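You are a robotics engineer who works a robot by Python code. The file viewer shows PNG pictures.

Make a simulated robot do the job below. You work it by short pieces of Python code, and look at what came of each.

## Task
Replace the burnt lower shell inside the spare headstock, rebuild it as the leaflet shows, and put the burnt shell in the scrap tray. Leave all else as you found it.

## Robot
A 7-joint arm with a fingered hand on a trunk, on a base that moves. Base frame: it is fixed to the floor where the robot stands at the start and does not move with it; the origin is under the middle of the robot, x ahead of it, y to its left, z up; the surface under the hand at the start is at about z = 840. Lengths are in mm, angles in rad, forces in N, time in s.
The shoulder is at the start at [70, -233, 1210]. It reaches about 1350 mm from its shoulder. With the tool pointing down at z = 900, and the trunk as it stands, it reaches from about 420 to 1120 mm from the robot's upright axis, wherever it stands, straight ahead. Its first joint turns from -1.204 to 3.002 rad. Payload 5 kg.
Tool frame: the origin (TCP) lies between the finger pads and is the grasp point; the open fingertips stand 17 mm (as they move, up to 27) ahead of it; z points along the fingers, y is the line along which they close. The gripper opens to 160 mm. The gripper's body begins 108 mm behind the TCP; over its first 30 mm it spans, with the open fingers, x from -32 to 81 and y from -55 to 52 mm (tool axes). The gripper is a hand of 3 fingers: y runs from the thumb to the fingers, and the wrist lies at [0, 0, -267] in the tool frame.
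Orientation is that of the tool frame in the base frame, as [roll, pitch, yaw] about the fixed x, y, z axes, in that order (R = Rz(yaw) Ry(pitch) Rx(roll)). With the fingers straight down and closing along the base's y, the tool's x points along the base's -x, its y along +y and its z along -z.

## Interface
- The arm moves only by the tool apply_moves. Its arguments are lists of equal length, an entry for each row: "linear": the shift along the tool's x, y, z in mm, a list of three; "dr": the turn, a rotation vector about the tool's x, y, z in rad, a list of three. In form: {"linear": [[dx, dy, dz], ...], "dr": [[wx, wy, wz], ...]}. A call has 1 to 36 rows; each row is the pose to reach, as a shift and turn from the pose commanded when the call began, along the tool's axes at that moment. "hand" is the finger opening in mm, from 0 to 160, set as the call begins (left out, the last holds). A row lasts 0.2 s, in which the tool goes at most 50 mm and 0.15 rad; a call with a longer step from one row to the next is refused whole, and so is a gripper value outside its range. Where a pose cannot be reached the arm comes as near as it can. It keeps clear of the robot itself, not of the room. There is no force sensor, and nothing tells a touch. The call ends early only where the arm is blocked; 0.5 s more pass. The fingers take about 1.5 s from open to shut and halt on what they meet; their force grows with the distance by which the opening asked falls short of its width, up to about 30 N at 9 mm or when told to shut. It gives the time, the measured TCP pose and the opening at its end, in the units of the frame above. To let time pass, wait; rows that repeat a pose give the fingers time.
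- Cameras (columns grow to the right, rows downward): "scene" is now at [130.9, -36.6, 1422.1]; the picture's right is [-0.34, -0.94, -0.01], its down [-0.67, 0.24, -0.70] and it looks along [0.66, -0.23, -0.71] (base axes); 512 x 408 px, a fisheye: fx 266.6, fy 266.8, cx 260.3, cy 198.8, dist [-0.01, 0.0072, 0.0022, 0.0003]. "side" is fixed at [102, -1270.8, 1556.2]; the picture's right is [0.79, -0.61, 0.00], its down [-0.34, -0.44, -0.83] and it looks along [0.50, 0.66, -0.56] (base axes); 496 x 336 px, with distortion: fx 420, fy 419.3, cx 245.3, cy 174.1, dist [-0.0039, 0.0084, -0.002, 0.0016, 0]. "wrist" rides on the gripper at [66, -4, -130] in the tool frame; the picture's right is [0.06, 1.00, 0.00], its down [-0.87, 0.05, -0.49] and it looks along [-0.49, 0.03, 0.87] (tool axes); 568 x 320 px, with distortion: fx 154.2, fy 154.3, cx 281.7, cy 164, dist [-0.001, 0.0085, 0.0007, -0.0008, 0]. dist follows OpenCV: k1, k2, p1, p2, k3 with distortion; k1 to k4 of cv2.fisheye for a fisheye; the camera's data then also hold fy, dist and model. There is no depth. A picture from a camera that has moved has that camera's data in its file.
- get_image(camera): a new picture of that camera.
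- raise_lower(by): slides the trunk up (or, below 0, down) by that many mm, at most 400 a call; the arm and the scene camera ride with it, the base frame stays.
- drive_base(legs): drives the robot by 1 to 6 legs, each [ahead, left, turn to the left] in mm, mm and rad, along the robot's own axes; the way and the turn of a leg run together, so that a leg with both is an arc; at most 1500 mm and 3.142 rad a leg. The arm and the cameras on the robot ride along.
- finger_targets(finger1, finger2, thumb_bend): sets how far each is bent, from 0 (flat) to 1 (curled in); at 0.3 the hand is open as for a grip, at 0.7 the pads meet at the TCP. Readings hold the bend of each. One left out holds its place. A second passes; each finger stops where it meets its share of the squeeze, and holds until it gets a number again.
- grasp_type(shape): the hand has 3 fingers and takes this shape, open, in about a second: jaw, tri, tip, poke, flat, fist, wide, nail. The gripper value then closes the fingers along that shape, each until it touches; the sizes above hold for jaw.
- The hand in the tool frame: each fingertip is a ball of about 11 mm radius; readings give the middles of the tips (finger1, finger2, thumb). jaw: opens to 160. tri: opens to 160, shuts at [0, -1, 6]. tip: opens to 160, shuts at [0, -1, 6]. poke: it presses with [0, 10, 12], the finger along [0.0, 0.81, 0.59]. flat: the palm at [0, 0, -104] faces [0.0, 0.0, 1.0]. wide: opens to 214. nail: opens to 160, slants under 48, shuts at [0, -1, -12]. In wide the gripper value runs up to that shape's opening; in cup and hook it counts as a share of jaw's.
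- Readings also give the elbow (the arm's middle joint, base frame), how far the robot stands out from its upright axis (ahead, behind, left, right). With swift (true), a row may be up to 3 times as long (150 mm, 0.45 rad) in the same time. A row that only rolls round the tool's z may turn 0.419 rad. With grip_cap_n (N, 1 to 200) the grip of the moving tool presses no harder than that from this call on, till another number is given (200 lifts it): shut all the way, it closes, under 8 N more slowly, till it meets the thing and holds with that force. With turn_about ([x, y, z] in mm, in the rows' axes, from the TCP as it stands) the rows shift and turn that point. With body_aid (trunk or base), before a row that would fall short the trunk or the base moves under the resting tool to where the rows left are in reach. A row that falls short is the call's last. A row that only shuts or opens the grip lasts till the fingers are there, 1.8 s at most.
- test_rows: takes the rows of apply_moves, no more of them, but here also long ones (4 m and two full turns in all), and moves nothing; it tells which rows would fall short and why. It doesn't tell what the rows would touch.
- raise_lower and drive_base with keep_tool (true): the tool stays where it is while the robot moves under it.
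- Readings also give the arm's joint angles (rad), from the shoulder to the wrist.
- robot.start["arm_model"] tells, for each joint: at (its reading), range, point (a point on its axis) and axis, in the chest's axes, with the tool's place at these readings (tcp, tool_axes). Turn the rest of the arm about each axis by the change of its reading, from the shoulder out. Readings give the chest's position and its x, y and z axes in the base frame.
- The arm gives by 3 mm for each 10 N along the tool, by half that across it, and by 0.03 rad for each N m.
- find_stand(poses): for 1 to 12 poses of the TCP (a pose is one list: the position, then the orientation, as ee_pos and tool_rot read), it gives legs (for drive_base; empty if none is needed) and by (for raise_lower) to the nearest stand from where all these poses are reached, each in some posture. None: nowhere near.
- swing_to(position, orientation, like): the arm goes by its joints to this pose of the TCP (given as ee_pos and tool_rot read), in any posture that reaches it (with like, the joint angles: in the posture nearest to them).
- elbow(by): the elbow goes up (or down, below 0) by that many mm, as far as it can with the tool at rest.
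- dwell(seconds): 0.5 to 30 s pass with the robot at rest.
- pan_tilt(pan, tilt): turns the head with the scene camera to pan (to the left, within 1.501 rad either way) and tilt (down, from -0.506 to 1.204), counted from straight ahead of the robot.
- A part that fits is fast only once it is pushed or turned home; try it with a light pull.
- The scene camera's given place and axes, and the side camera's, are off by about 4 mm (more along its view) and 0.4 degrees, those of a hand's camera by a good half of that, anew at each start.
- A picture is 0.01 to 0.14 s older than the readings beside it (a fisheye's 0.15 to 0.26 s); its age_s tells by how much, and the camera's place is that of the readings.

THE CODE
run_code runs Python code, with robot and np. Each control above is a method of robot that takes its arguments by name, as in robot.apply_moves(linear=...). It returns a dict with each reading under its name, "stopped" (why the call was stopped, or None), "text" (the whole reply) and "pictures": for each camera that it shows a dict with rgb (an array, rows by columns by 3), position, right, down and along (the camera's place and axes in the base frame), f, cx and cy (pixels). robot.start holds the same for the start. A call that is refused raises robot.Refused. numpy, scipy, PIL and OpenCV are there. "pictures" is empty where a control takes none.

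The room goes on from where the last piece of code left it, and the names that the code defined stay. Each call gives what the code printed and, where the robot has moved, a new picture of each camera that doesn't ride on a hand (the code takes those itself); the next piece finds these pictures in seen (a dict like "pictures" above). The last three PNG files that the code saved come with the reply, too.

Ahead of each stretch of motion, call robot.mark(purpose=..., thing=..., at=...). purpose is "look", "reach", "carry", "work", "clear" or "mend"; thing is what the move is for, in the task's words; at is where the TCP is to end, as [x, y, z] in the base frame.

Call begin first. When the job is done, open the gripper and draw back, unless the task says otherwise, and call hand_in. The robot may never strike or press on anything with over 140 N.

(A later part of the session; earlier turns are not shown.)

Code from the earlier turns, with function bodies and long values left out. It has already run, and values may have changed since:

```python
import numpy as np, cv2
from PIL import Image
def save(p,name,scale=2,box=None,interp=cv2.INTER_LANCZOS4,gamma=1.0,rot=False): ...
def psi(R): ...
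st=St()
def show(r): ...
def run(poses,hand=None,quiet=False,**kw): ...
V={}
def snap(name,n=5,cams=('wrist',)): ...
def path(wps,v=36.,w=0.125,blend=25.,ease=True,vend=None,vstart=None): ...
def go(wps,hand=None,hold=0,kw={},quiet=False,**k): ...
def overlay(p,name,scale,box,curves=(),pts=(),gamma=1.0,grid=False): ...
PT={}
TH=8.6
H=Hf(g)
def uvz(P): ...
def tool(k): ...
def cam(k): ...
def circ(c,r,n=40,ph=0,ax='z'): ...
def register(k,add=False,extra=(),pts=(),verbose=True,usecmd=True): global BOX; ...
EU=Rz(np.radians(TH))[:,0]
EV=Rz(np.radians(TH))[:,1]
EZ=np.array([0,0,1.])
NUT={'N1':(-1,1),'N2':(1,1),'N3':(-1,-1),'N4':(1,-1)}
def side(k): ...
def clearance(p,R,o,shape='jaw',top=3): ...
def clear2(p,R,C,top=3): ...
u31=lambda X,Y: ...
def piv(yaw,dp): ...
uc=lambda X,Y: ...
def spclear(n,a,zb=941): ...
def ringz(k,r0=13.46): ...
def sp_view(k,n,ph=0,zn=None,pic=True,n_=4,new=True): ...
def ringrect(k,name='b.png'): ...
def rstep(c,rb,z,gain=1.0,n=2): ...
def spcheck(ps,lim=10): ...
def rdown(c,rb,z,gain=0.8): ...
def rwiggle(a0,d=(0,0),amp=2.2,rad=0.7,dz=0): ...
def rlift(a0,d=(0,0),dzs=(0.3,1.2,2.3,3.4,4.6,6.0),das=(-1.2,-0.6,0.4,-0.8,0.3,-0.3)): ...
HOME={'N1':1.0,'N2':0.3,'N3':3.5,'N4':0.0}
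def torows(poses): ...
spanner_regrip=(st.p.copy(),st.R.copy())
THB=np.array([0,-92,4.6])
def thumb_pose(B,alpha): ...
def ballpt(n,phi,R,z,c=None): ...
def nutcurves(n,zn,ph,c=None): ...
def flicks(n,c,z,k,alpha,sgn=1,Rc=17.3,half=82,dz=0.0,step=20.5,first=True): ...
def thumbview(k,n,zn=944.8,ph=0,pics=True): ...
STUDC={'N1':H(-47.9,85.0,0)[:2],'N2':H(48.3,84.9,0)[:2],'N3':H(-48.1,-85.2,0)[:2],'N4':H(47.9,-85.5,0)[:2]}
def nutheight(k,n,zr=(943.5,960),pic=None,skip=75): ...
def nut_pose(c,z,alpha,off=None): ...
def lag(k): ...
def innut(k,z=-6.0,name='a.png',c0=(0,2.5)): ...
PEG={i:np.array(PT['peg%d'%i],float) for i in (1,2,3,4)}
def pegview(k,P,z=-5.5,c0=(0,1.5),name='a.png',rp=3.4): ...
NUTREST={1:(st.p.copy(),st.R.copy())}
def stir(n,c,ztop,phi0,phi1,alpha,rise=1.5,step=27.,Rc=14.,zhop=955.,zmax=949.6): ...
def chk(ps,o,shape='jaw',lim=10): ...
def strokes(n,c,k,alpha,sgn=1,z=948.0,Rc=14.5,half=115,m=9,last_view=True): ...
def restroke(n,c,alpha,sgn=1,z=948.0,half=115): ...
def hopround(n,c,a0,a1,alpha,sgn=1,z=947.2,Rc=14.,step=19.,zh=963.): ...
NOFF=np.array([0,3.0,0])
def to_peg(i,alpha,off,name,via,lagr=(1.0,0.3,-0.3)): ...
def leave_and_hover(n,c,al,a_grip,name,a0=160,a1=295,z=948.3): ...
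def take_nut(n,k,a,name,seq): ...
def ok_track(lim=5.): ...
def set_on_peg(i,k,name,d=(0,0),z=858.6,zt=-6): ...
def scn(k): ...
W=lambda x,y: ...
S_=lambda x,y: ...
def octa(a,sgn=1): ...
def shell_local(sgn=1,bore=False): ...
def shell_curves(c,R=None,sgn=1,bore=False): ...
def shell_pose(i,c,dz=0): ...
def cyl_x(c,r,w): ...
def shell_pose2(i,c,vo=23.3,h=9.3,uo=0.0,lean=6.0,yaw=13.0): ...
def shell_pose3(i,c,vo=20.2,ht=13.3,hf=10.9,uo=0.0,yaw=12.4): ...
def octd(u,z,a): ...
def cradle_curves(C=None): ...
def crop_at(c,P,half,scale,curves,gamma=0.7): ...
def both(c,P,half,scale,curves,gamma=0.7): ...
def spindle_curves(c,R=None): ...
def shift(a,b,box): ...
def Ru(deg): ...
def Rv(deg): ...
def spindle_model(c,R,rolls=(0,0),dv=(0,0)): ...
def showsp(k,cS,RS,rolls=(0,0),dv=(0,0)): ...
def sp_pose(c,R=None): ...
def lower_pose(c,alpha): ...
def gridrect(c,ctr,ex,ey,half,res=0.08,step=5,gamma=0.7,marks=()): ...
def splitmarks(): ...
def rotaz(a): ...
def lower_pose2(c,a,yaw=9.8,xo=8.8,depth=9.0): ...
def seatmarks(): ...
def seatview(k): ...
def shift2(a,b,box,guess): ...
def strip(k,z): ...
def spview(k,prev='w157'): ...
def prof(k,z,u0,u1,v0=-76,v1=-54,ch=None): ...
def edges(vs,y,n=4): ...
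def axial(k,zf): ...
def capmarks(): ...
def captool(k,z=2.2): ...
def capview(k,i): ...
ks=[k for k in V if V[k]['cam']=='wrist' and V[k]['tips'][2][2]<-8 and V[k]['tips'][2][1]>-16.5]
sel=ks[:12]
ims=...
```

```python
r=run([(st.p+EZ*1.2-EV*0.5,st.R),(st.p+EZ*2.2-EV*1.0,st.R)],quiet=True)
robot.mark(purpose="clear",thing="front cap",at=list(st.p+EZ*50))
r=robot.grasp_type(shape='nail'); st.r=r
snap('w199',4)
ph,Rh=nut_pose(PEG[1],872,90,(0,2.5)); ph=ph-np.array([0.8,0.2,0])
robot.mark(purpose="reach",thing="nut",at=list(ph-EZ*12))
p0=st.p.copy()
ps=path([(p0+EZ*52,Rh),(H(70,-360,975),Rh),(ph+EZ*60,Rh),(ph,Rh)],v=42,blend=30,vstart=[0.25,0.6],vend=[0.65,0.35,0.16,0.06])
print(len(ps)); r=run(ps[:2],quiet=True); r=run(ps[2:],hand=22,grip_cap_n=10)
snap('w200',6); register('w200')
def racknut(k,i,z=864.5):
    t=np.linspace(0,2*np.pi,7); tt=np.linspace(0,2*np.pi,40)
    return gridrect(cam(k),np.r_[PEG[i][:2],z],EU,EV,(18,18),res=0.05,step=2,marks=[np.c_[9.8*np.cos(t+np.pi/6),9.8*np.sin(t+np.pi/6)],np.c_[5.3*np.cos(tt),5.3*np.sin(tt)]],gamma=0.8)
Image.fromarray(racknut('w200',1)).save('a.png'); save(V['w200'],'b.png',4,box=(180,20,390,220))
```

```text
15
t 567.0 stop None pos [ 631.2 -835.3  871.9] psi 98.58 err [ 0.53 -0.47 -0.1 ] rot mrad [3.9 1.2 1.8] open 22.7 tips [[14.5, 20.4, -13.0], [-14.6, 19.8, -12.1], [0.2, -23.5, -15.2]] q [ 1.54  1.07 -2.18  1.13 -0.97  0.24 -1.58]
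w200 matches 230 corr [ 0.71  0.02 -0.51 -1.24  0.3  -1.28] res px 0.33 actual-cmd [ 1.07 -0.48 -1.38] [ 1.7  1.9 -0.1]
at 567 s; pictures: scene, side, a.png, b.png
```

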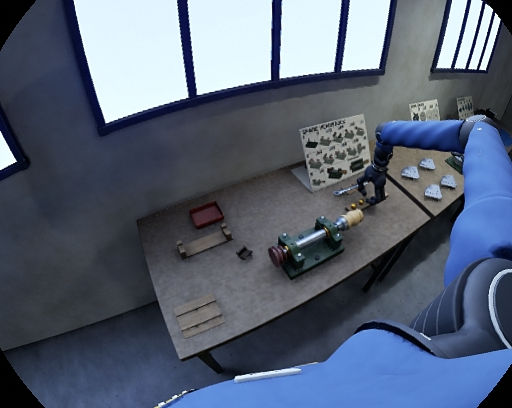

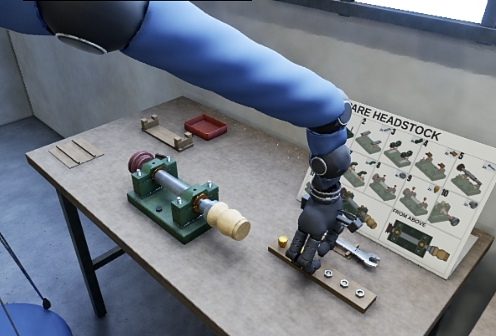

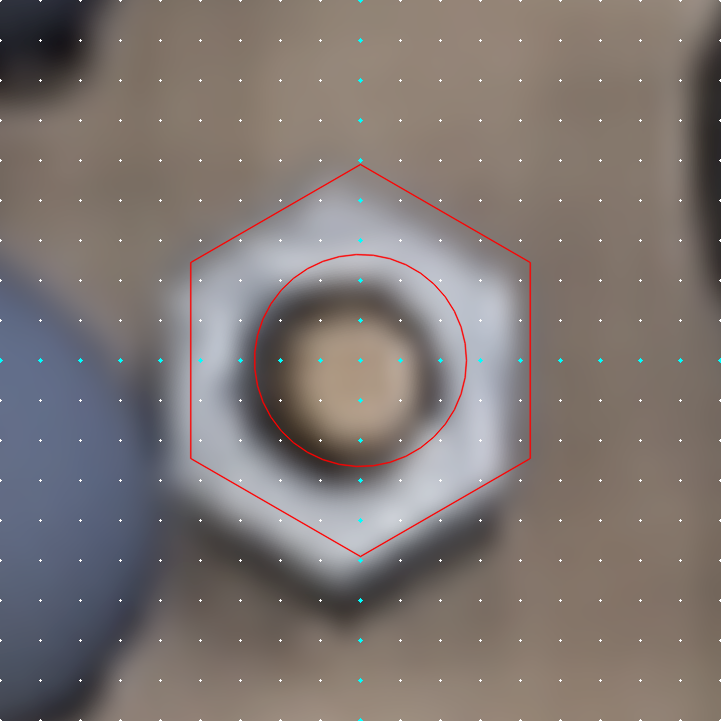

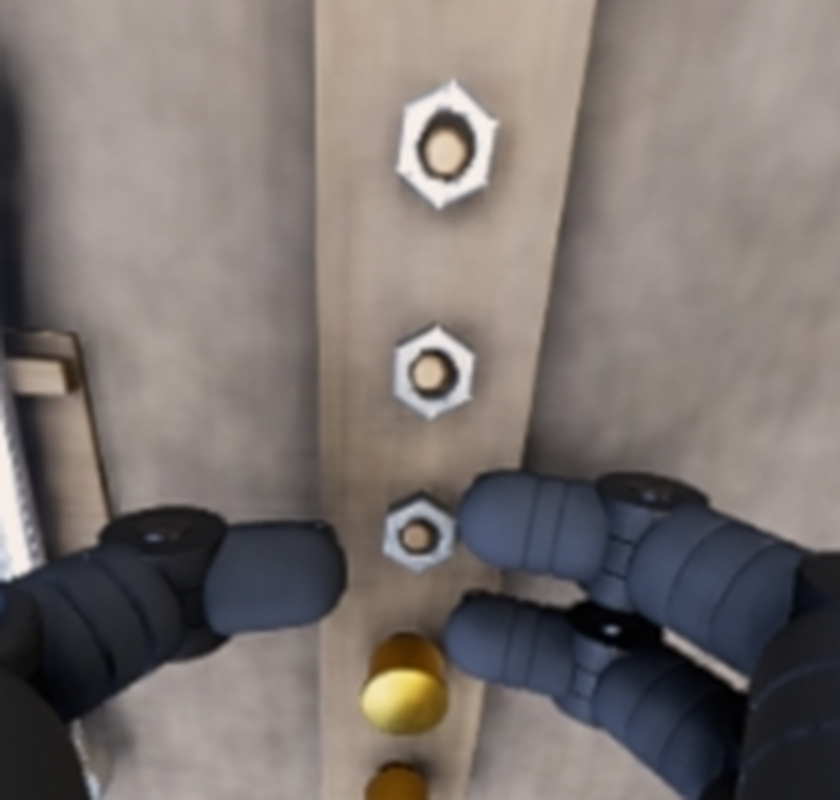

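```python
def pick_nut(i,k,d,name,z=859.3,alpha=90):
    c=PEG[i][:2]+(EU*d[0]+EV*d[1])[:2]
    ph,Rh=nut_pose(c,z,alpha,(0,2.8)); ph=ph-lag(k)*[0.8,0.8,0.8]
    r=go([(ph,Rh)],v=7,quiet=True)
    r=run([(ph,Rh)]*2,hand=0,grip_cap_n=8,quiet=True)
    snap(name+'a',3); register(name+'a',verbose=False); print(uvz(tool(name+'a')[0]).round(1),st.r['fingertips'])
    robot.mark(purpose="carry",thing="nut",at=list(map(float,np.r_[STUDC[NEXT],946])))
    r=run([(ph+EZ*dz,Rh) for dz in (1.5,4,9,16,24)])
    snap(name,5); register(name,verbose=False)
    Image.fromarray(np.hstack([innut(name+'a',-5.2,None,(0,3)),innut(name,-5.2,None,(0,3))])).save('a.png')
NEXT='N3'
pick_nut(1,'w200',(-1.0,-0.9),'w201')
```

```text
[  81.4 -396.9  858.9] [[14.9, 10.0, -11.0], [-15.1, 10.8, -12.0], [-0.2, -14.7, -13.1]]
t 571.8 stop None pos [ 632.  -834.3  884. ] psi 98.58 err [ 1.95  0.94 -0.4 ] rot mrad [3.9 1.2 1.8] open 1.5 tips [[14.9, 10.0, -11.0], [-15.1, 10.8, -12.0], [-0.2, -14.7, -13.1]] q [ 1.53  1.09 -2.12  1.14 -1.02  0.21 -1.6 ]
at 572 s; pictures: scene, side, a.png
```

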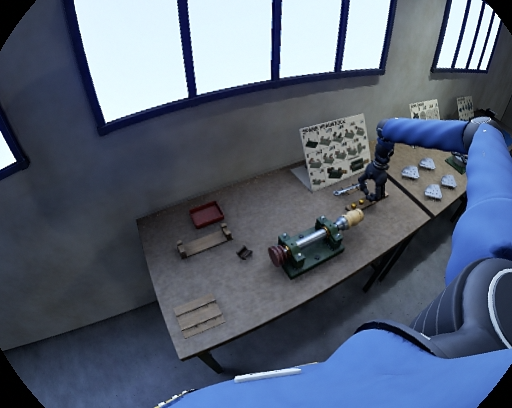

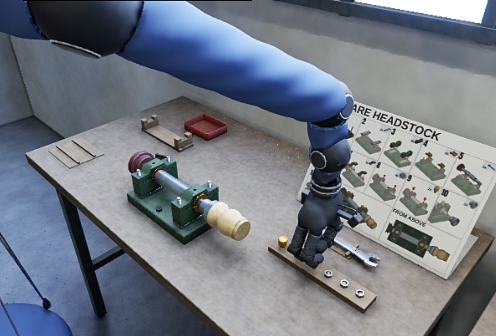

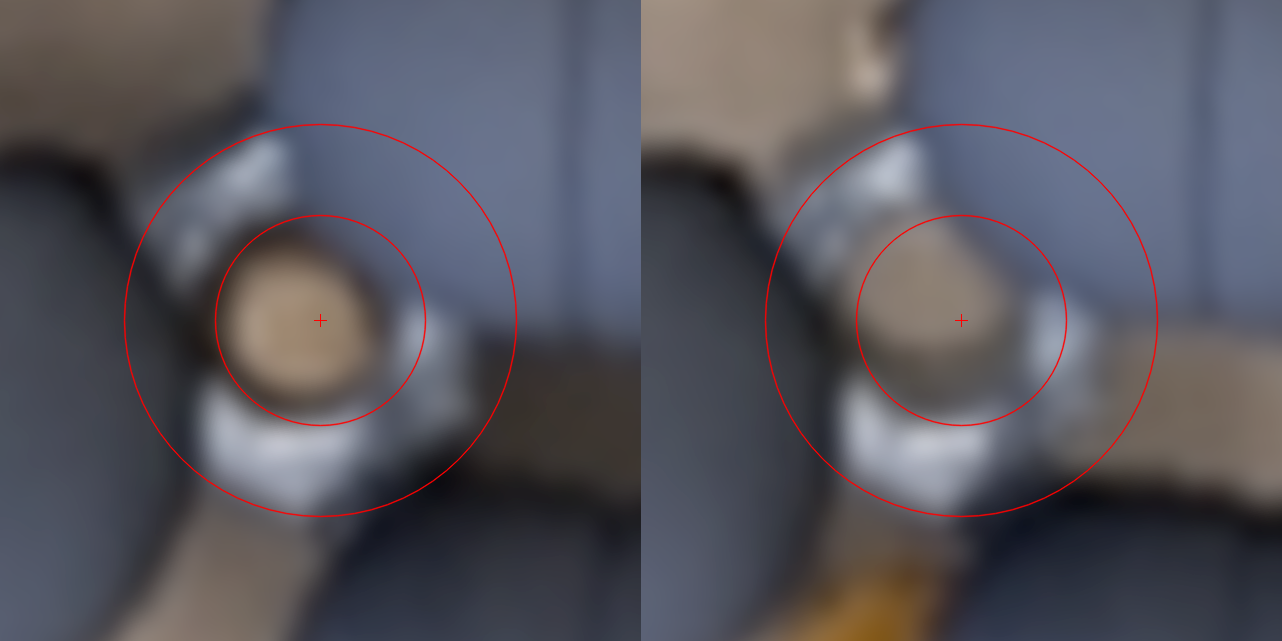

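```python
def to_stud(n,alpha,off,name,zt=-5.6,lagc=(0,0,0)):
    ph,Rh=nut_pose(STUDC[n],961.3+zt,alpha,off); ph=ph-np.array(lagc)
    p0=st.p.copy(); a0=psi(st.R)-TH
    ps=path([(np.r_[p0[:2],975.],TH+a0+(alpha-a0)*0.1),(ph+EZ*32-EV*10,Rh),(ph,Rh)],v=42,w=0.13,blend=35,vstart=[0.6],vend=[0.65,0.35,0.16,0.06])
    chk(ps,3,'nail',8); print(len(ps)); r=run(ps)
    studview(n,name,off,zt)
def studview(n,name,off,zt=-5.6):
    snap(name,6); register(name)
    a=pegview(name,np.r_[STUDC[n],951.3],zt,off,None,4.3)
    b=overlay(cam(name),None,6,(230,95,337,202),curves=[circ(np.r_[STUDC[n],951.3],4.3),(circ(np.r_[STUDC[n],936.8],5.5),(0,255,255))],gamma=0.8)
    Image.fromarray(np.hstack([a,b[:641]])).save('a.png')
OFF=(0.1,1.2)
to_stud('N3',150,OFF,'w202')
```

```text
14
t 574.9 stop None pos [ 457.  -544.1  956.6] psi 158.40 err [-0.49  1.3   0.9 ] rot mrad [ 2.   3.5 -1.4] open 1.5 tips [[14.9, 10.0, -11.0], [-15.1, 10.8, -12.0], [-0.2, -14.7, -13.1]] q [ 1.69  1.25 -2.14  2.05 -1.15 -0.17 -2.02]
w202 matches 114 corr [-1.4   0.15  0.56 -0.26  0.24 -0.59] res px 0.31 actual-cmd [-1.31  0.25  0.71] [ 0.7  2.9 -2.5]
peg top in tool [1.43 0.95 5.11]
at 575 s; pictures: scene, side, a.png
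```

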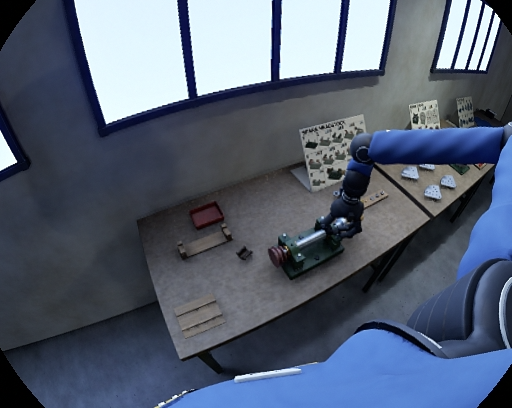

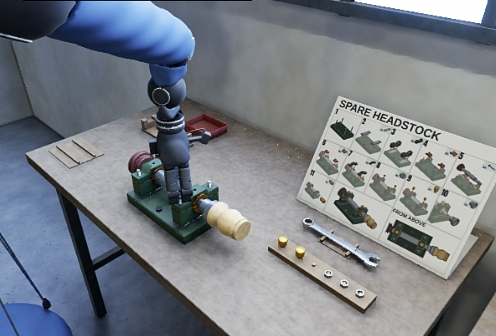

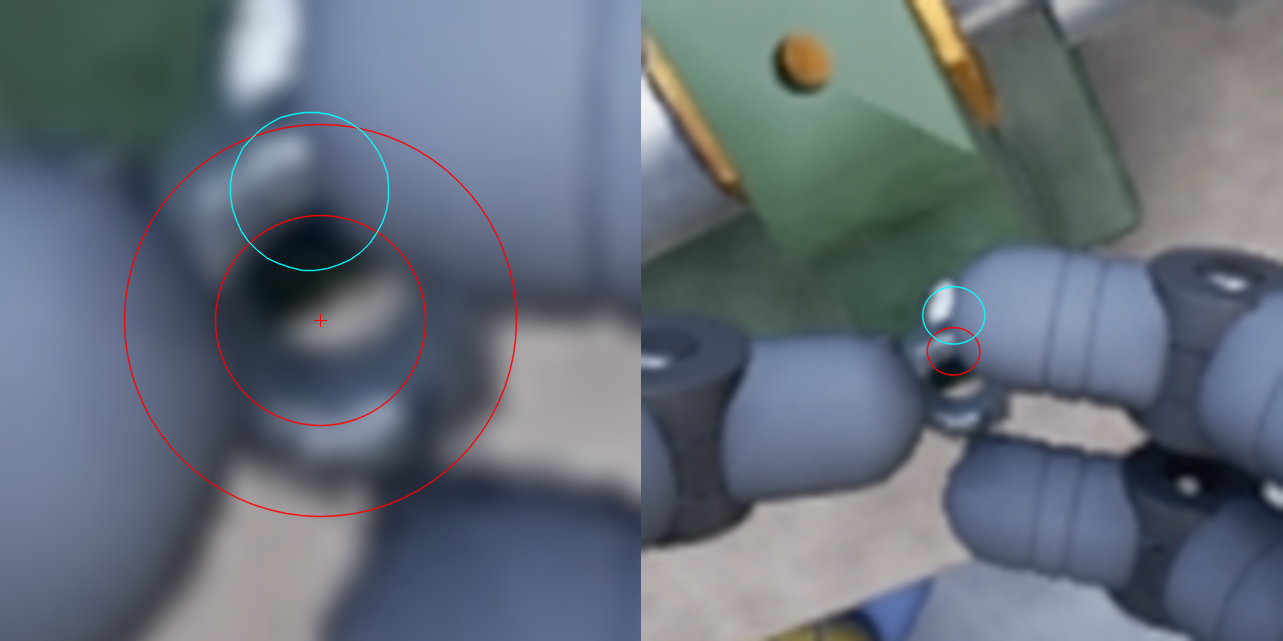

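```python
p=st.p+st.R@np.array([0.9,0.0,0]); R=st.R
r=run([(p-EZ*d,R) for d in (0.8,2.0,3.2,4.5,6.0)])
studview('N3','w203',(0.3,1.2))
```

```text
t 576.2 stop None pos [ 458.7 -545.7  951.5] psi 158.40 err [0.37 0.03 1.8 ] rot mrad [ 2.   3.5 -1.4] open 1.8 tips [[15.3, 9.6, -11.7], [-15.1, 10.8, -12.0], [-0.2, -14.7, -13.1]] q [ 1.68  1.25 -2.14  2.04 -1.14 -0.18 -2.02]
w203 matches 54 corr [-0.57  0.21  0.05 -0.    0.36 -0.75] res px 0.35 actual-cmd [-0.45  0.24  1.36] [ 1.4  3.5 -2.3]
peg top in tool [-0.29  1.26 -0.24]
at 576 s; pictures: scene, side, a.png
```

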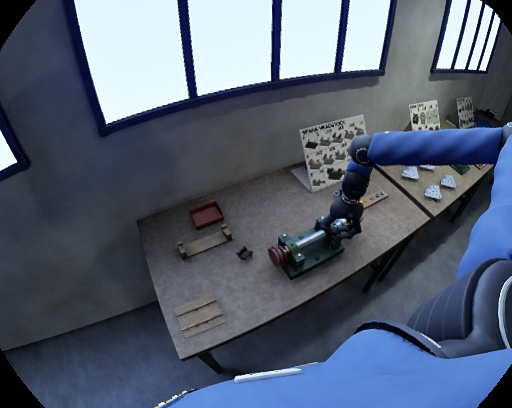

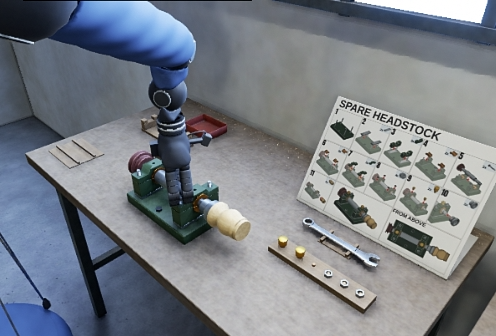

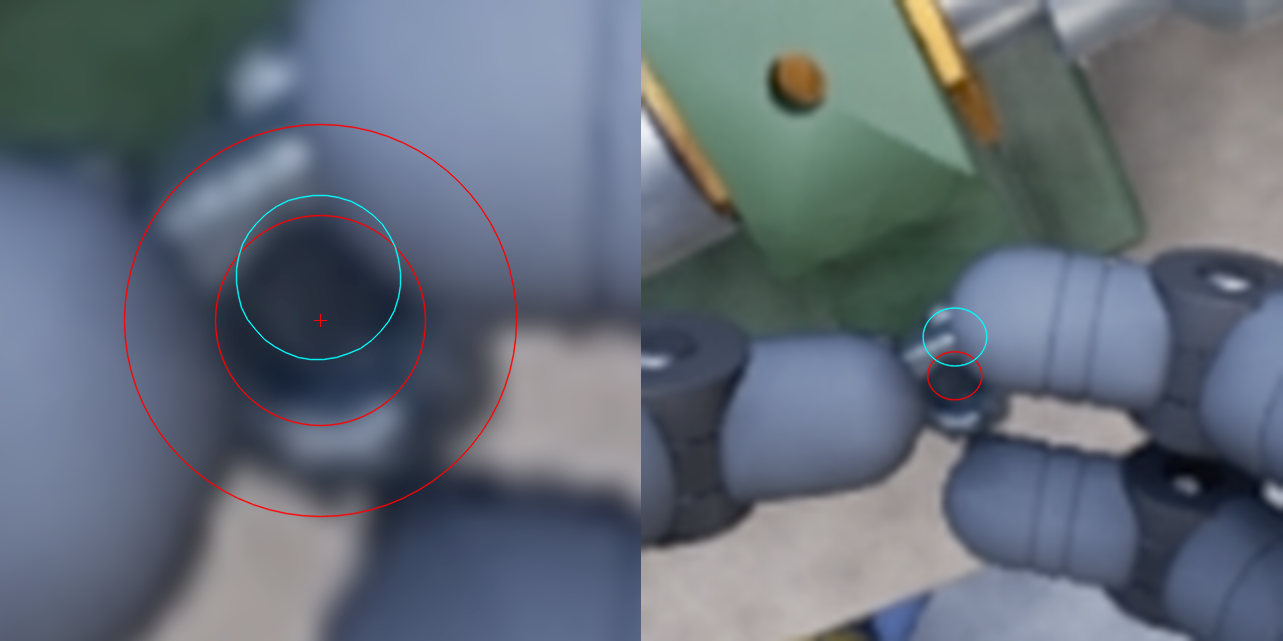

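```python
robot.mark(purpose="work",thing="start the nut on its stud",at=list(map(float,np.r_[STUDC['N3'],945.5])))
OFF=(0.1,1.3); cc=(st.p+st.R@np.r_[OFF,0])[:2]+lag('w203')[:2]*0.0; z0=st.p[2]
print(cc-STUDC['N3'],z0)
cc=(cc+STUDC['N3'])/2
ps=[nut_pose(cc,z,a,OFF) for a,z in ((147,z0-1),(141,z0-2.2),(134,z0-3.2),(127,z0-3.8),(120,z0-4.0))]
r=run(ps)
studview('N3','w204',OFF)
```

```text
[ 0.8  -0.42] 949.6999999999999
t 577.7 stop None pos [ 458.8 -547.5  946.7] psi 128.61 err [ 0.3  -1.62  1.  ] rot mrad [-2.4  1.4  2.2] open 1.8 tips [[15.2, 9.2, -11.8], [-14.6, 10.5, -12.0], [-0.2, -14.7, -13.1]] q [ 1.63  1.25 -2.09  2.04 -1.15 -0.19 -1.51]
w204 matches 175 corr [-0.46  0.99  0.02 -0.44 -0.63  2.08] res px 0.38 actual-cmd [-0.59  0.17  0.5 ] [-2.6 -0.2  3.8]
peg top in tool [ 0.19  1.14 -5.1 ]
at 578 s; pictures: scene, side, a.png
```

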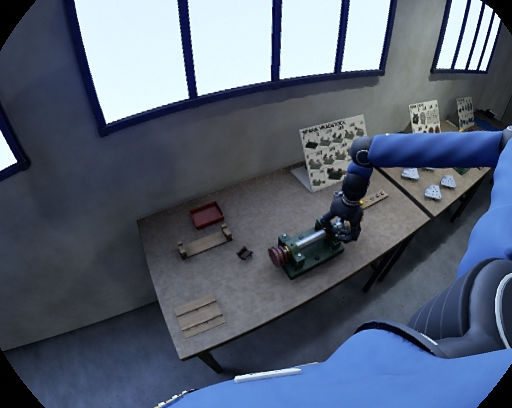

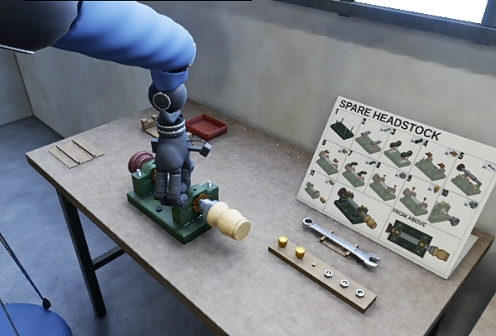

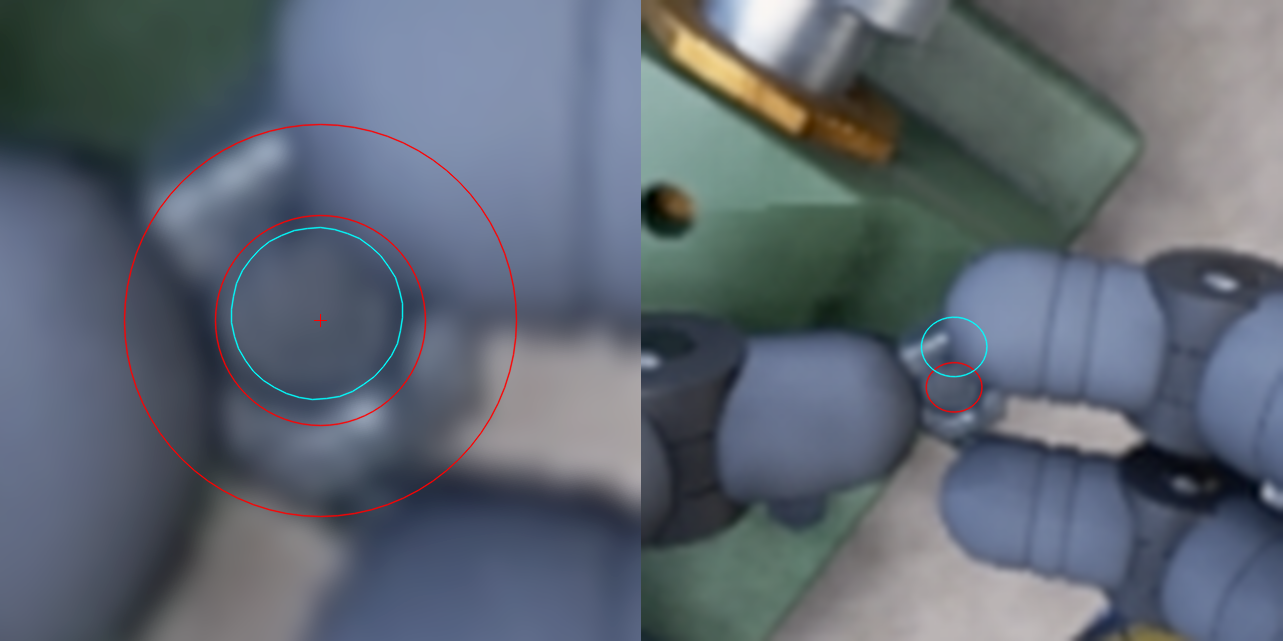

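```python
ps=[nut_pose(cc,z,a,OFF) for a,z in ((114,945.6),(103,945.4),(90,945.3),(77,945.2),(64,945.0),(51,944.4),(38,943.9),(25,943.7),(14,943.7),(7,943.8),(4,943.8))]
r=run(ps,swift=True)
studview('N3','w205',OFF,-6.5)
print(nutheight('w205','N3'))
```

```text
t 580.2 stop None pos [ 457.1 -548.3  945.8] psi 12.52 err [-0.82 -0.28  2.  ] rot mrad [2.1 2.5 0.8] open 1.8 tips [[14.7, 10.1, -12.1], [-15.5, 10.5, -11.8], [-0.2, -14.7, -13.1]] q [ 1.57  1.27 -2.01  2.03 -1.18 -0.19  0.5 ]
w205 matches 534 corr [ 0.38  0.19  0.45 -0.88 -0.12 13.25] res px 0.32 actual-cmd [-0.34  0.1   1.77] [ 0.8  2.2 13.6]
peg top in tool [ 0.13  1.43 -5.73]
(np.float64(951.1), np.float64(6.0), 52.1)
at 580 s; pictures: scene, side, a.png
```

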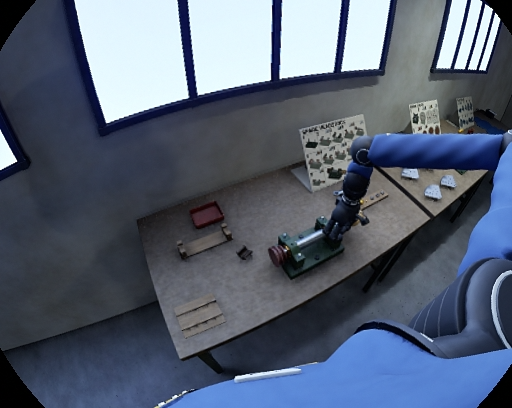

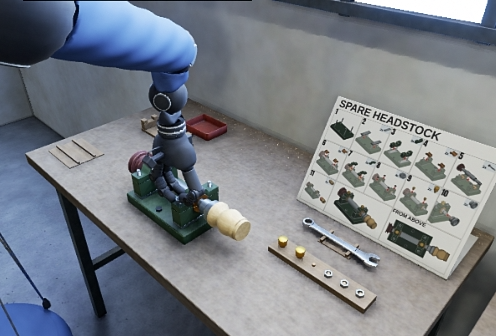

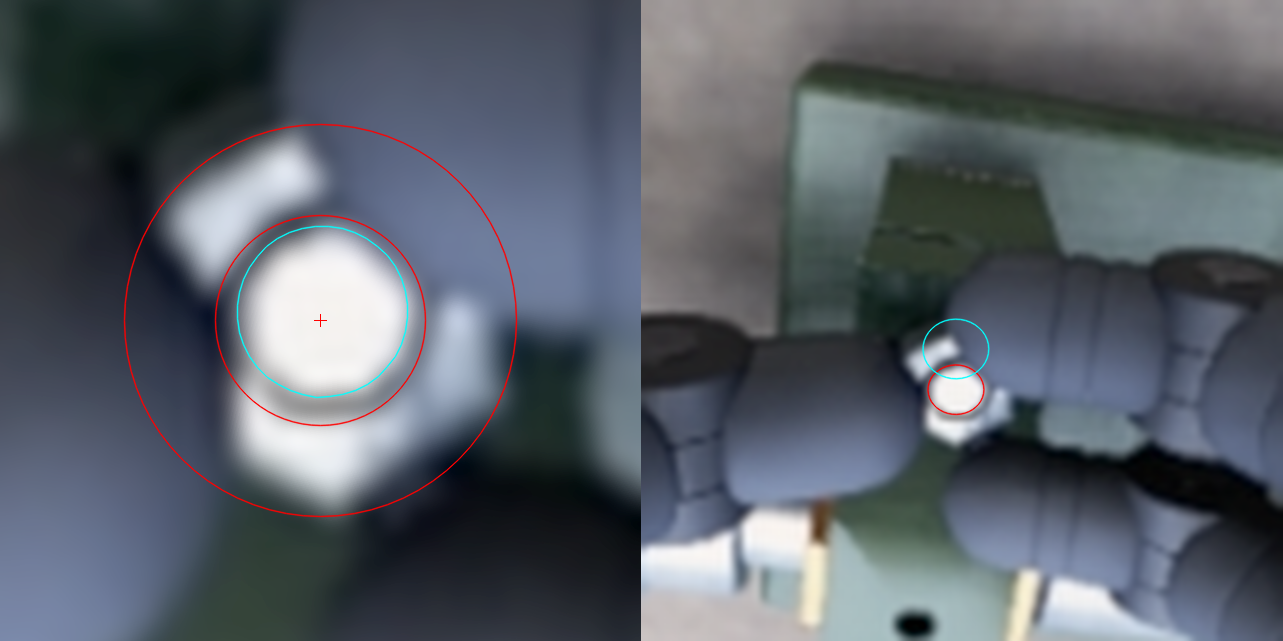

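```python
p=st.p.copy(); R=st.R
r=run([(p+EZ*d,R) for d in (1.5,3.2,4.6)])
studview('N3','w206',OFF,-5.0)
print(nutheight('w206','N3'))
```

```text
t 581.2 stop None pos [ 458.3 -550.   947.3] psi 12.52 err [ 0.38 -1.98 -1.1 ] rot mrad [2.1 2.5 0.8] open 0.7 tips [[15.2, 10.0, -11.4], [-14.9, 11.5, -11.7], [0.1, -14.2, -13.3]] q [ 1.57  1.27 -2.    2.04 -1.18 -0.19  0.51]
w206 matches 553 corr [-0.27  0.39 -0.35 -0.2   0.47  0.56] res px 0.29 actual-cmd [-0.29 -0.68 -1.47] [1.4 2.8 0.6]
peg top in tool [ 0.02  2.2  -4.36]
(np.float64(950.9), np.float64(4.0), 53.0)
at 581 s; pictures: scene, side, a.png
```

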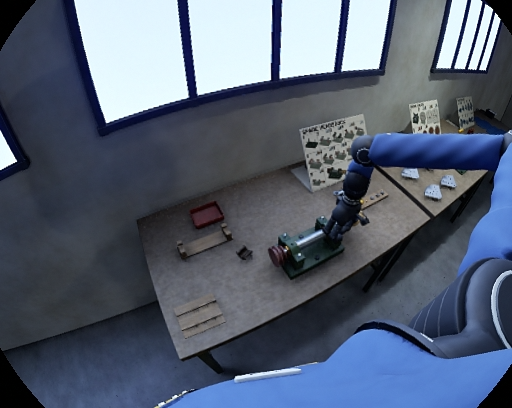

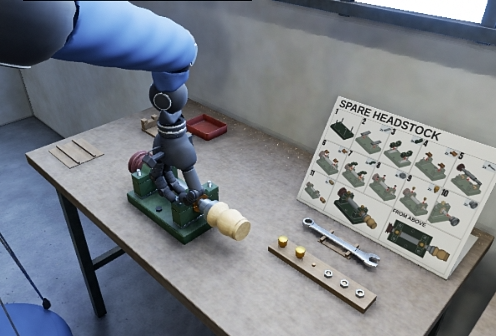

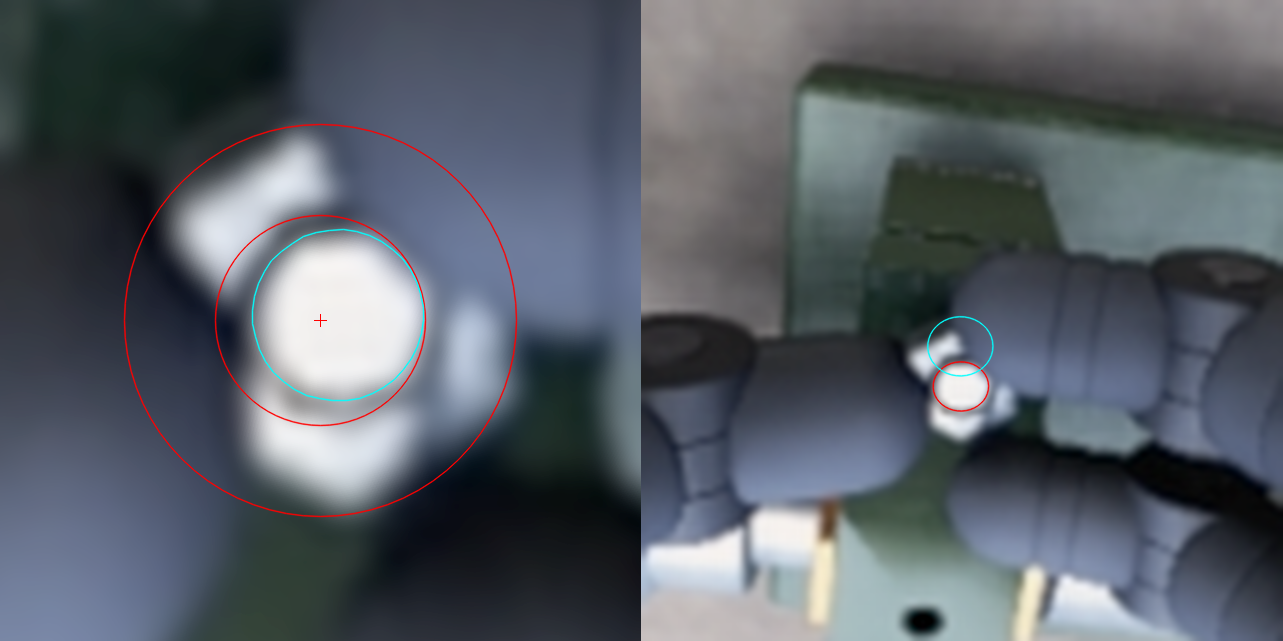

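```python
def enter_run(n,al,z=948.2):
    hump=0 if NUT[n][0]<0 else 180; c=STUDC[n]
    a0=psi(st.R)-TH
    e=[thumb_pose(ballpt(n,hump-a,R,zz,c),al) for a,R,zz in ((52,24,975),(60,23,957),(64,22,951.5))]
    p0=st.p.copy()
    r=run([(p0+EZ*0.3,st.R),(p0+EZ*3,st.R),(p0+EZ*12,st.R)],hand=160,quiet=True,grip_cap_n=200)
    ps=path([(p0+EZ*40,TH+a0+(al-a0)*0.15),(e[0][0]+EZ*4,e[0][1]),e[1],e[2]],v=30,w=0.18,blend=14,vstart=[0.7],vend=[0.6,0.35])
    chk(ps,160,'jaw',3); print(len(ps))
    return run(ps,swift=True,quiet=True)
robot.mark(purpose="work",thing="run the nut down with the thumb",at=list(map(float,thumb_pose(ballpt('N3',-160,14,948,STUDC['N3']),-90)[0])))
r=enter_run('N3',-90); show(r)
ps=hopround('N3',STUDC['N3'],64,360+160,-90,sgn=-1,z=948.2); print(len(ps))
r=run(ps)
im=thumbview('w207','N3'); print(nutheight('w207','N3',pic='a.png'))
```

```text
closest ((2.0, 'cap2', [0.0, -92.0, 17.0]), 11)
12
t 586.8 stop None pos [ 561.3 -552.4  955.8] psi -81.62 err [ 0.71 -1.27 -0.3 ] rot mrad [ 0.5  3.7 -1.8] open 160.0 tips [[14.8, 91.8, 6.1], [-15.2, 91.1, 6.0], [-0.5, -92.7, 4.6]] q [ 1.53  1.14 -1.91  1.82 -1.22 -0.11  2.08]
24
t 592.1 stop None pos [ 534.2 -540.4  953.8] psi -81.39 err [-1.63 -0.73  1.  ] rot mrad [1.3 4.8 2.2] open 160.0 tips [[14.8, 91.8, 6.1], [-15.2, 91.1, 6.0], [-0.8, -95.8, 3.0]] q [ 1.52  1.16 -1.9   1.88 -1.22 -0.13  2.12]
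Traceback (most recent call last):
  File "code246", line 14, in <module>
    im=thumbview('w207','N3'); print(nutheight('w207','N3',pic='a.png'))
  File "code116", line 4, in thumbview
    pt,Rt=tool(k); B=pt+Rt@THB; d=uvz(B)-uvz(stud(n,0))
                                             ~~~~^^^^^
  File "code37", line 8, in stud
    def stud(n,z): su,sv=NUT[n]; return H(su*g['s'],sv*g['b'],z)
                                             ~^^^^^
TypeError: tuple indices must be integers or slices, not str
at 592 s; pictures: scene, side
```

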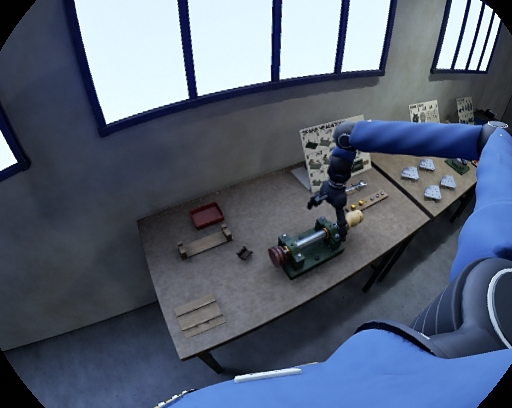

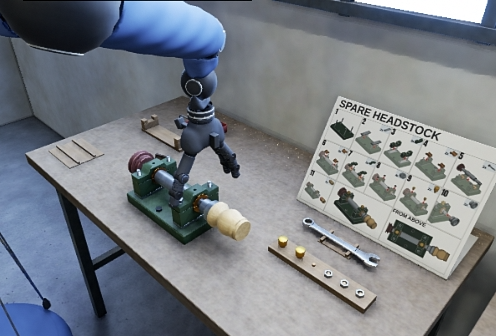

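```python
g={'s':48.05,'b':85.15,'zstud':951.3}
import types,dis
def gl(co):
    s={i.argval for i in dis.get_instructions(co) if i.opname=='LOAD_GLOBAL'}
    for k_ in co.co_consts:
        if isinstance(k_,types.CodeType): s|=gl(k_)
    return s
use={}
for nm_,f_ in list(globals().items()):
    if isinstance(f_,types.FunctionType) and f_.__globals__ is globals():
        for x_ in gl(f_.__code__): use.setdefault(x_,[]).append(nm_)
mine='g S c a b A ex ey cr blk off p R ax cc out best tc RL LS NS CR both prof edges strip shift axial d s t v k r f box nm im ims ps pt Rt cs tgt home sel ks x z n e wps Rn Rg Rl Rp pg ph Rh pp cL cN cC cS RS OFF AN'.split()
print({m:use[m] for m in mine if m in use})
im=thumbview('w207','N3'); print(nutheight('w207','N3',pic='a.png'))
```

```text
{'g': ['BA', 'adopt', 'hs_curves', 'stud', 'nutlook', 'spstate', 'sp_view', 'nutcurves'], 'ax': ['piv'], 'tc': ['tosp'], 'LS': ['lower_pose'], 'CR': ['cradle_curves'], 'prof': ['axial'], 'edges': ['axial'], 'strip': ['spview'], 'Rl': ['sp_pose'], 'cN': ['seatview'], 'cC': ['capview'], 'cS': ['sp_pose', 'spview'], 'RS': ['spview']}
w207 ball [-62.1 -91.4 949.3] R 15.4 phi 204 cmd [-61.3 -90.  948.2] thumb [-0.8, -95.8, 3.0]
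(np.float64(948.7), np.float64(28.0), 60.6)
at 592 s; pictures: a.png
```

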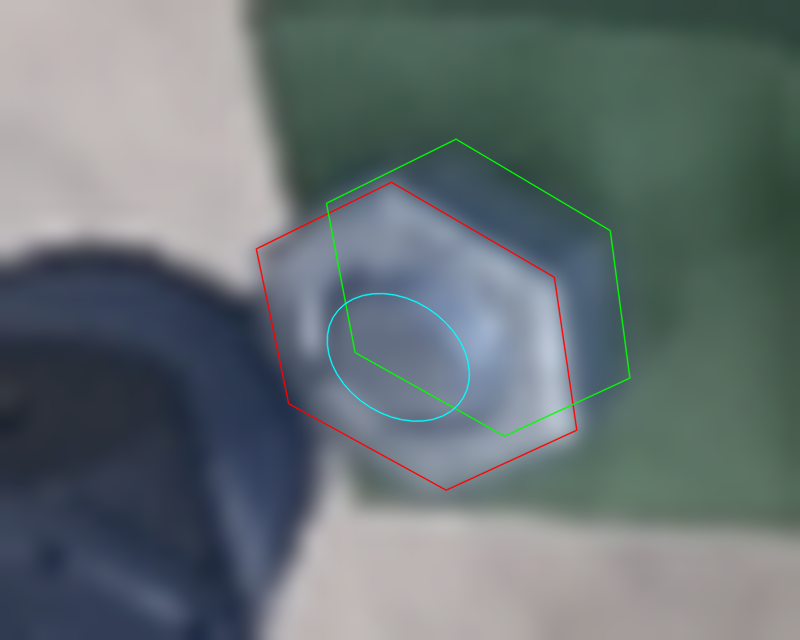

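```python
ps=hopround('N3',STUDC['N3'],160,720+160,-90,sgn=-1,z=947.8)+hopround('N3',STUDC['N3'],160,720+160,-90,sgn=-1,z=947.3); print(len(ps))
r=run(ps)
im=thumbview('w208','N3'); print(nutheight('w208','N3',pic='a.png'))
```

```text
74
t 608.4 stop None pos [ 533.5 -539.7  952.9] psi -81.34 err [-2.33 -0.03  1.  ] rot mrad [0.3 4.7 3.2] open 158.8 tips [[14.5, 89.8, 6.6], [-15.2, 91.1, 6.0], [0.3, -93.0, 3.7]] q [ 1.52  1.16 -1.91  1.88 -1.22 -0.14  2.12]
w208 ball [-63.3 -91.2 948.4] R 16.4 phi 202 cmd [-61.3 -90.  947.3] thumb [0.3, -93.0, 3.7]
(np.float64(944.9), np.float64(38.0), 57.8)
at 608 s; pictures: scene, side, a.png
```

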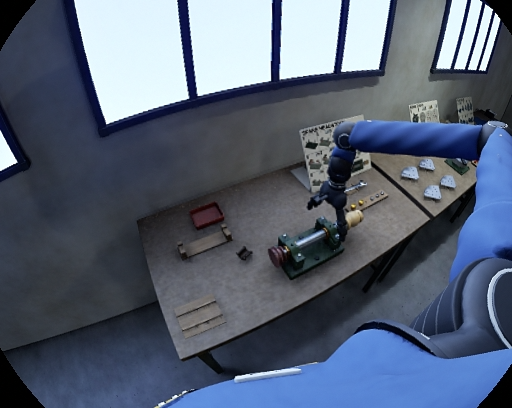

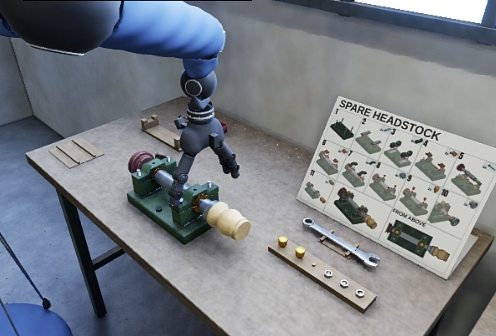

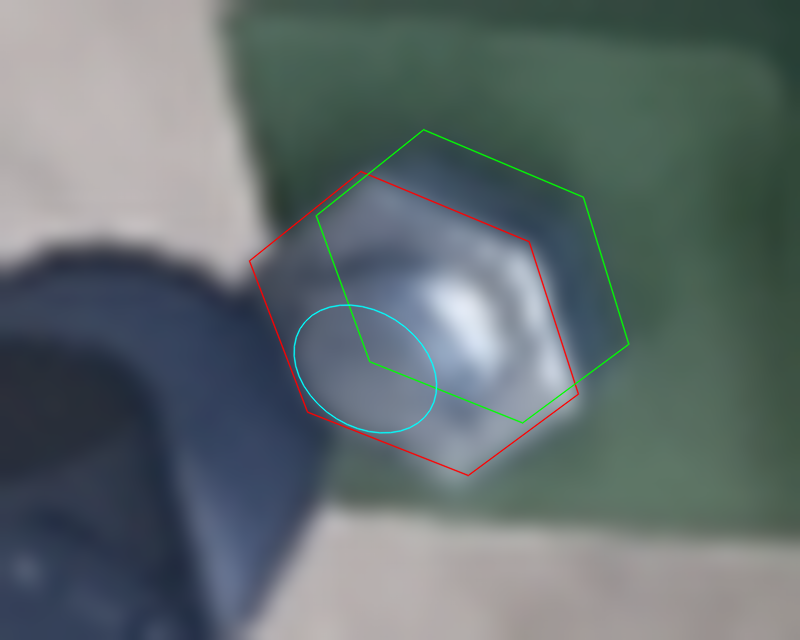

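```python
g['zn']=945.0
def finish_round(n,al,name,a0=160,z=947.3):
    hump=0 if NUT[n][0]<0 else 180; c=STUDC[n]
    sp=hopround(n,c,a0,295,al,sgn=-1,z=z)+[thumb_pose(ballpt(n,hump-a,R,zz,c),al) for a,R,zz in ((303,19,951.3),(315,20,960))]
    r=run(sp,quiet=True)
    thumbview(name,n); o=nutheight(name,n,pic='a.png'); print(o); return o
finish_round('N3',-90,'w209')
```

```text
w209 ball [-34.1 -72.  960.9] R 19.2 phi 43 cmd [-34.  -71.1 960. ] thumb [0.5, -89.2, 5.2]
(np.float64(955.5), np.float64(50.0), 6.2)
at 611 s; pictures: scene, side, a.png
```

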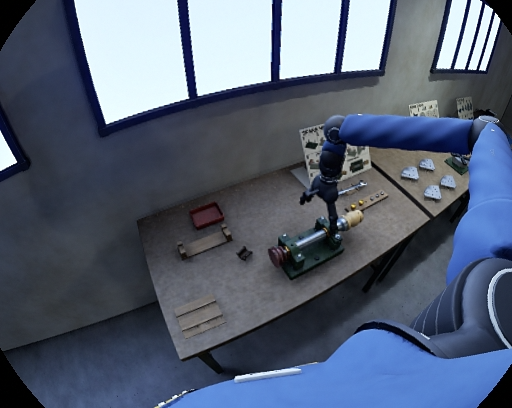

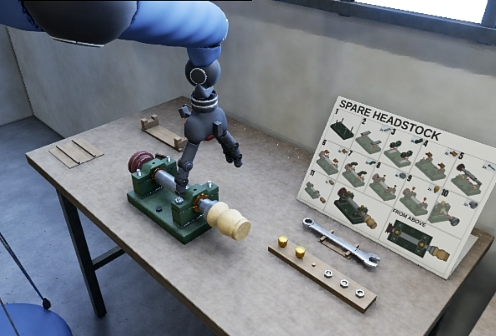

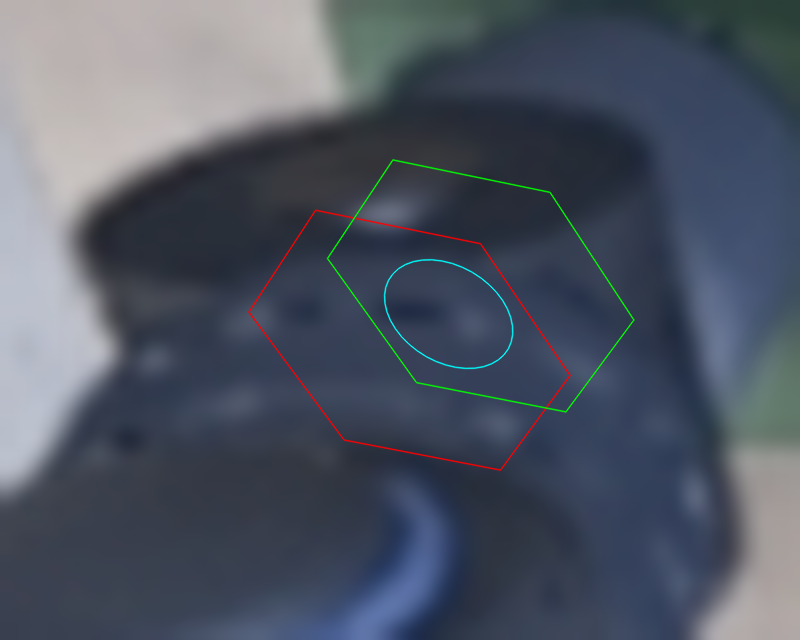

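```python
ps=hopround('N3',STUDC['N3'],320,360+150,-90,sgn=-1,z=947.3); r=run(ps,quiet=True)
thumbview('w210','N3'); print(nutheight('w210','N3',pic='a.png'))
ps=hopround('N3',STUDC['N3'],150,183,-90,sgn=-1,z=947.3); r=run(ps,quiet=True)
thumbview('w211','N3'); print(nutheight('w211','N3',pic='b.png'))
```

```text
w210 ball [-61.4 -93.2 947.6] R 15.6 phi 211 cmd [-60.2 -92.2 947.3] thumb [0.0, -95.2, 2.5]
(np.float64(944.3), np.float64(26.0), 57.2)
w211 ball [-63.9 -85.9 949.2] R 15.8 phi 183 cmd [-62.1 -84.5 947.3] thumb [0.1, -92.5, 5.6]
(np.float64(944.9), np.float64(30.0), 59.8)
at 614 s; pictures: scene, side, a.png, b.png
```

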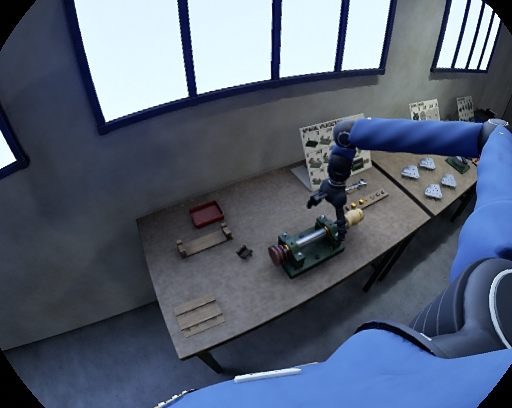

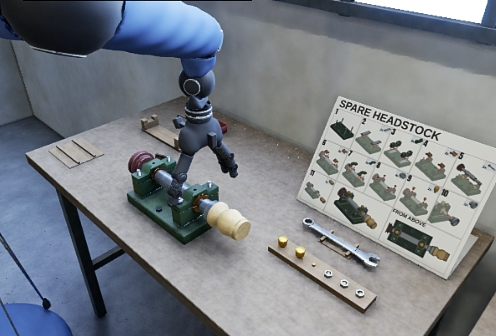

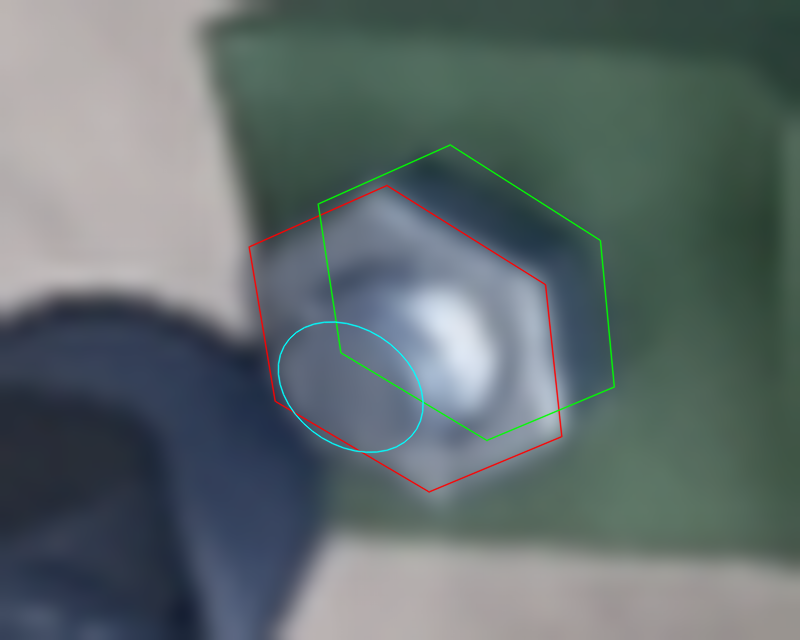

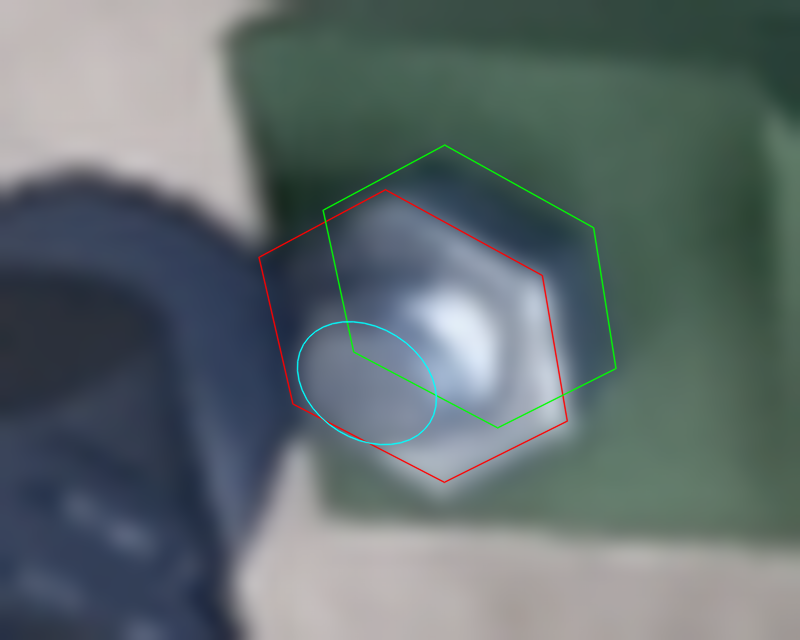

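```python
PHASE={'N3':28.}
def exit_to_peg(n,al,a_now,i,alpha,name,via=()):
    hump=0 if NUT[n][0]<0 else 180; c=STUDC[n]
    e=[thumb_pose(ballpt(n,hump-a_now,R,zz,c),al) for R,zz in ((20,950.5),(24,960),(24,975))]
    ph,Rh=nut_pose(PEG[i],872,alpha,(0,2.8)); ph=ph-np.array([0.8,0.0,-0.8])
    robot.mark(purpose="reach",thing="nut",at=list(map(float,ph-EZ*12)))
    r=run(e,quiet=True)
    p0=st.p.copy()
    ps=path([(p0+EZ*14-EV*14,TH+al+(alpha-al)*0.04)]+list(via)+[(ph+EZ*85+EV*12,Rh),(ph,Rh)],v=42,w=0.18,blend=35,vstart=[0.7],vend=[0.65,0.35,0.16,0.06])
    chk(ps[:4],160,'jaw',10); chk(ps[3:],22,'nail',10); print(len(ps))
    r=run(ps,hand=22,grip_cap_n=10,swift=(al!=alpha))
    snap(name,6); register(name)
    Image.fromarray(racknut(name,i)).save('a.png'); save(V[name],'b.png',4,box=(180,20,390,220))
exit_to_peg('N3',-90,183,2,-90,'w212')
```

```text
14
t 618.5 stop None pos [ 630.9 -874.6  872.3] psi -81.51 err [-0.13  0.31 -0.5 ] rot mrad [0.9 0.7 0.2] open 22.1 tips [[15.4, 21.0, -11.7], [-15.5, 20.3, -11.7], [-0.5, -22.9, -13.9]] q [ 1.43  1.09 -1.99  1.01 -1.06  0.22  1.42]
w212 matches 268 corr [-0.25 -0.29 -0.23  3.31  1.01 -1.27] res px 0.57 actual-cmd [ 0.03 -0.34 -1.34] [ 4.4  2.  -0.8]
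at 618 s; pictures: scene, side, a.png, b.png
```

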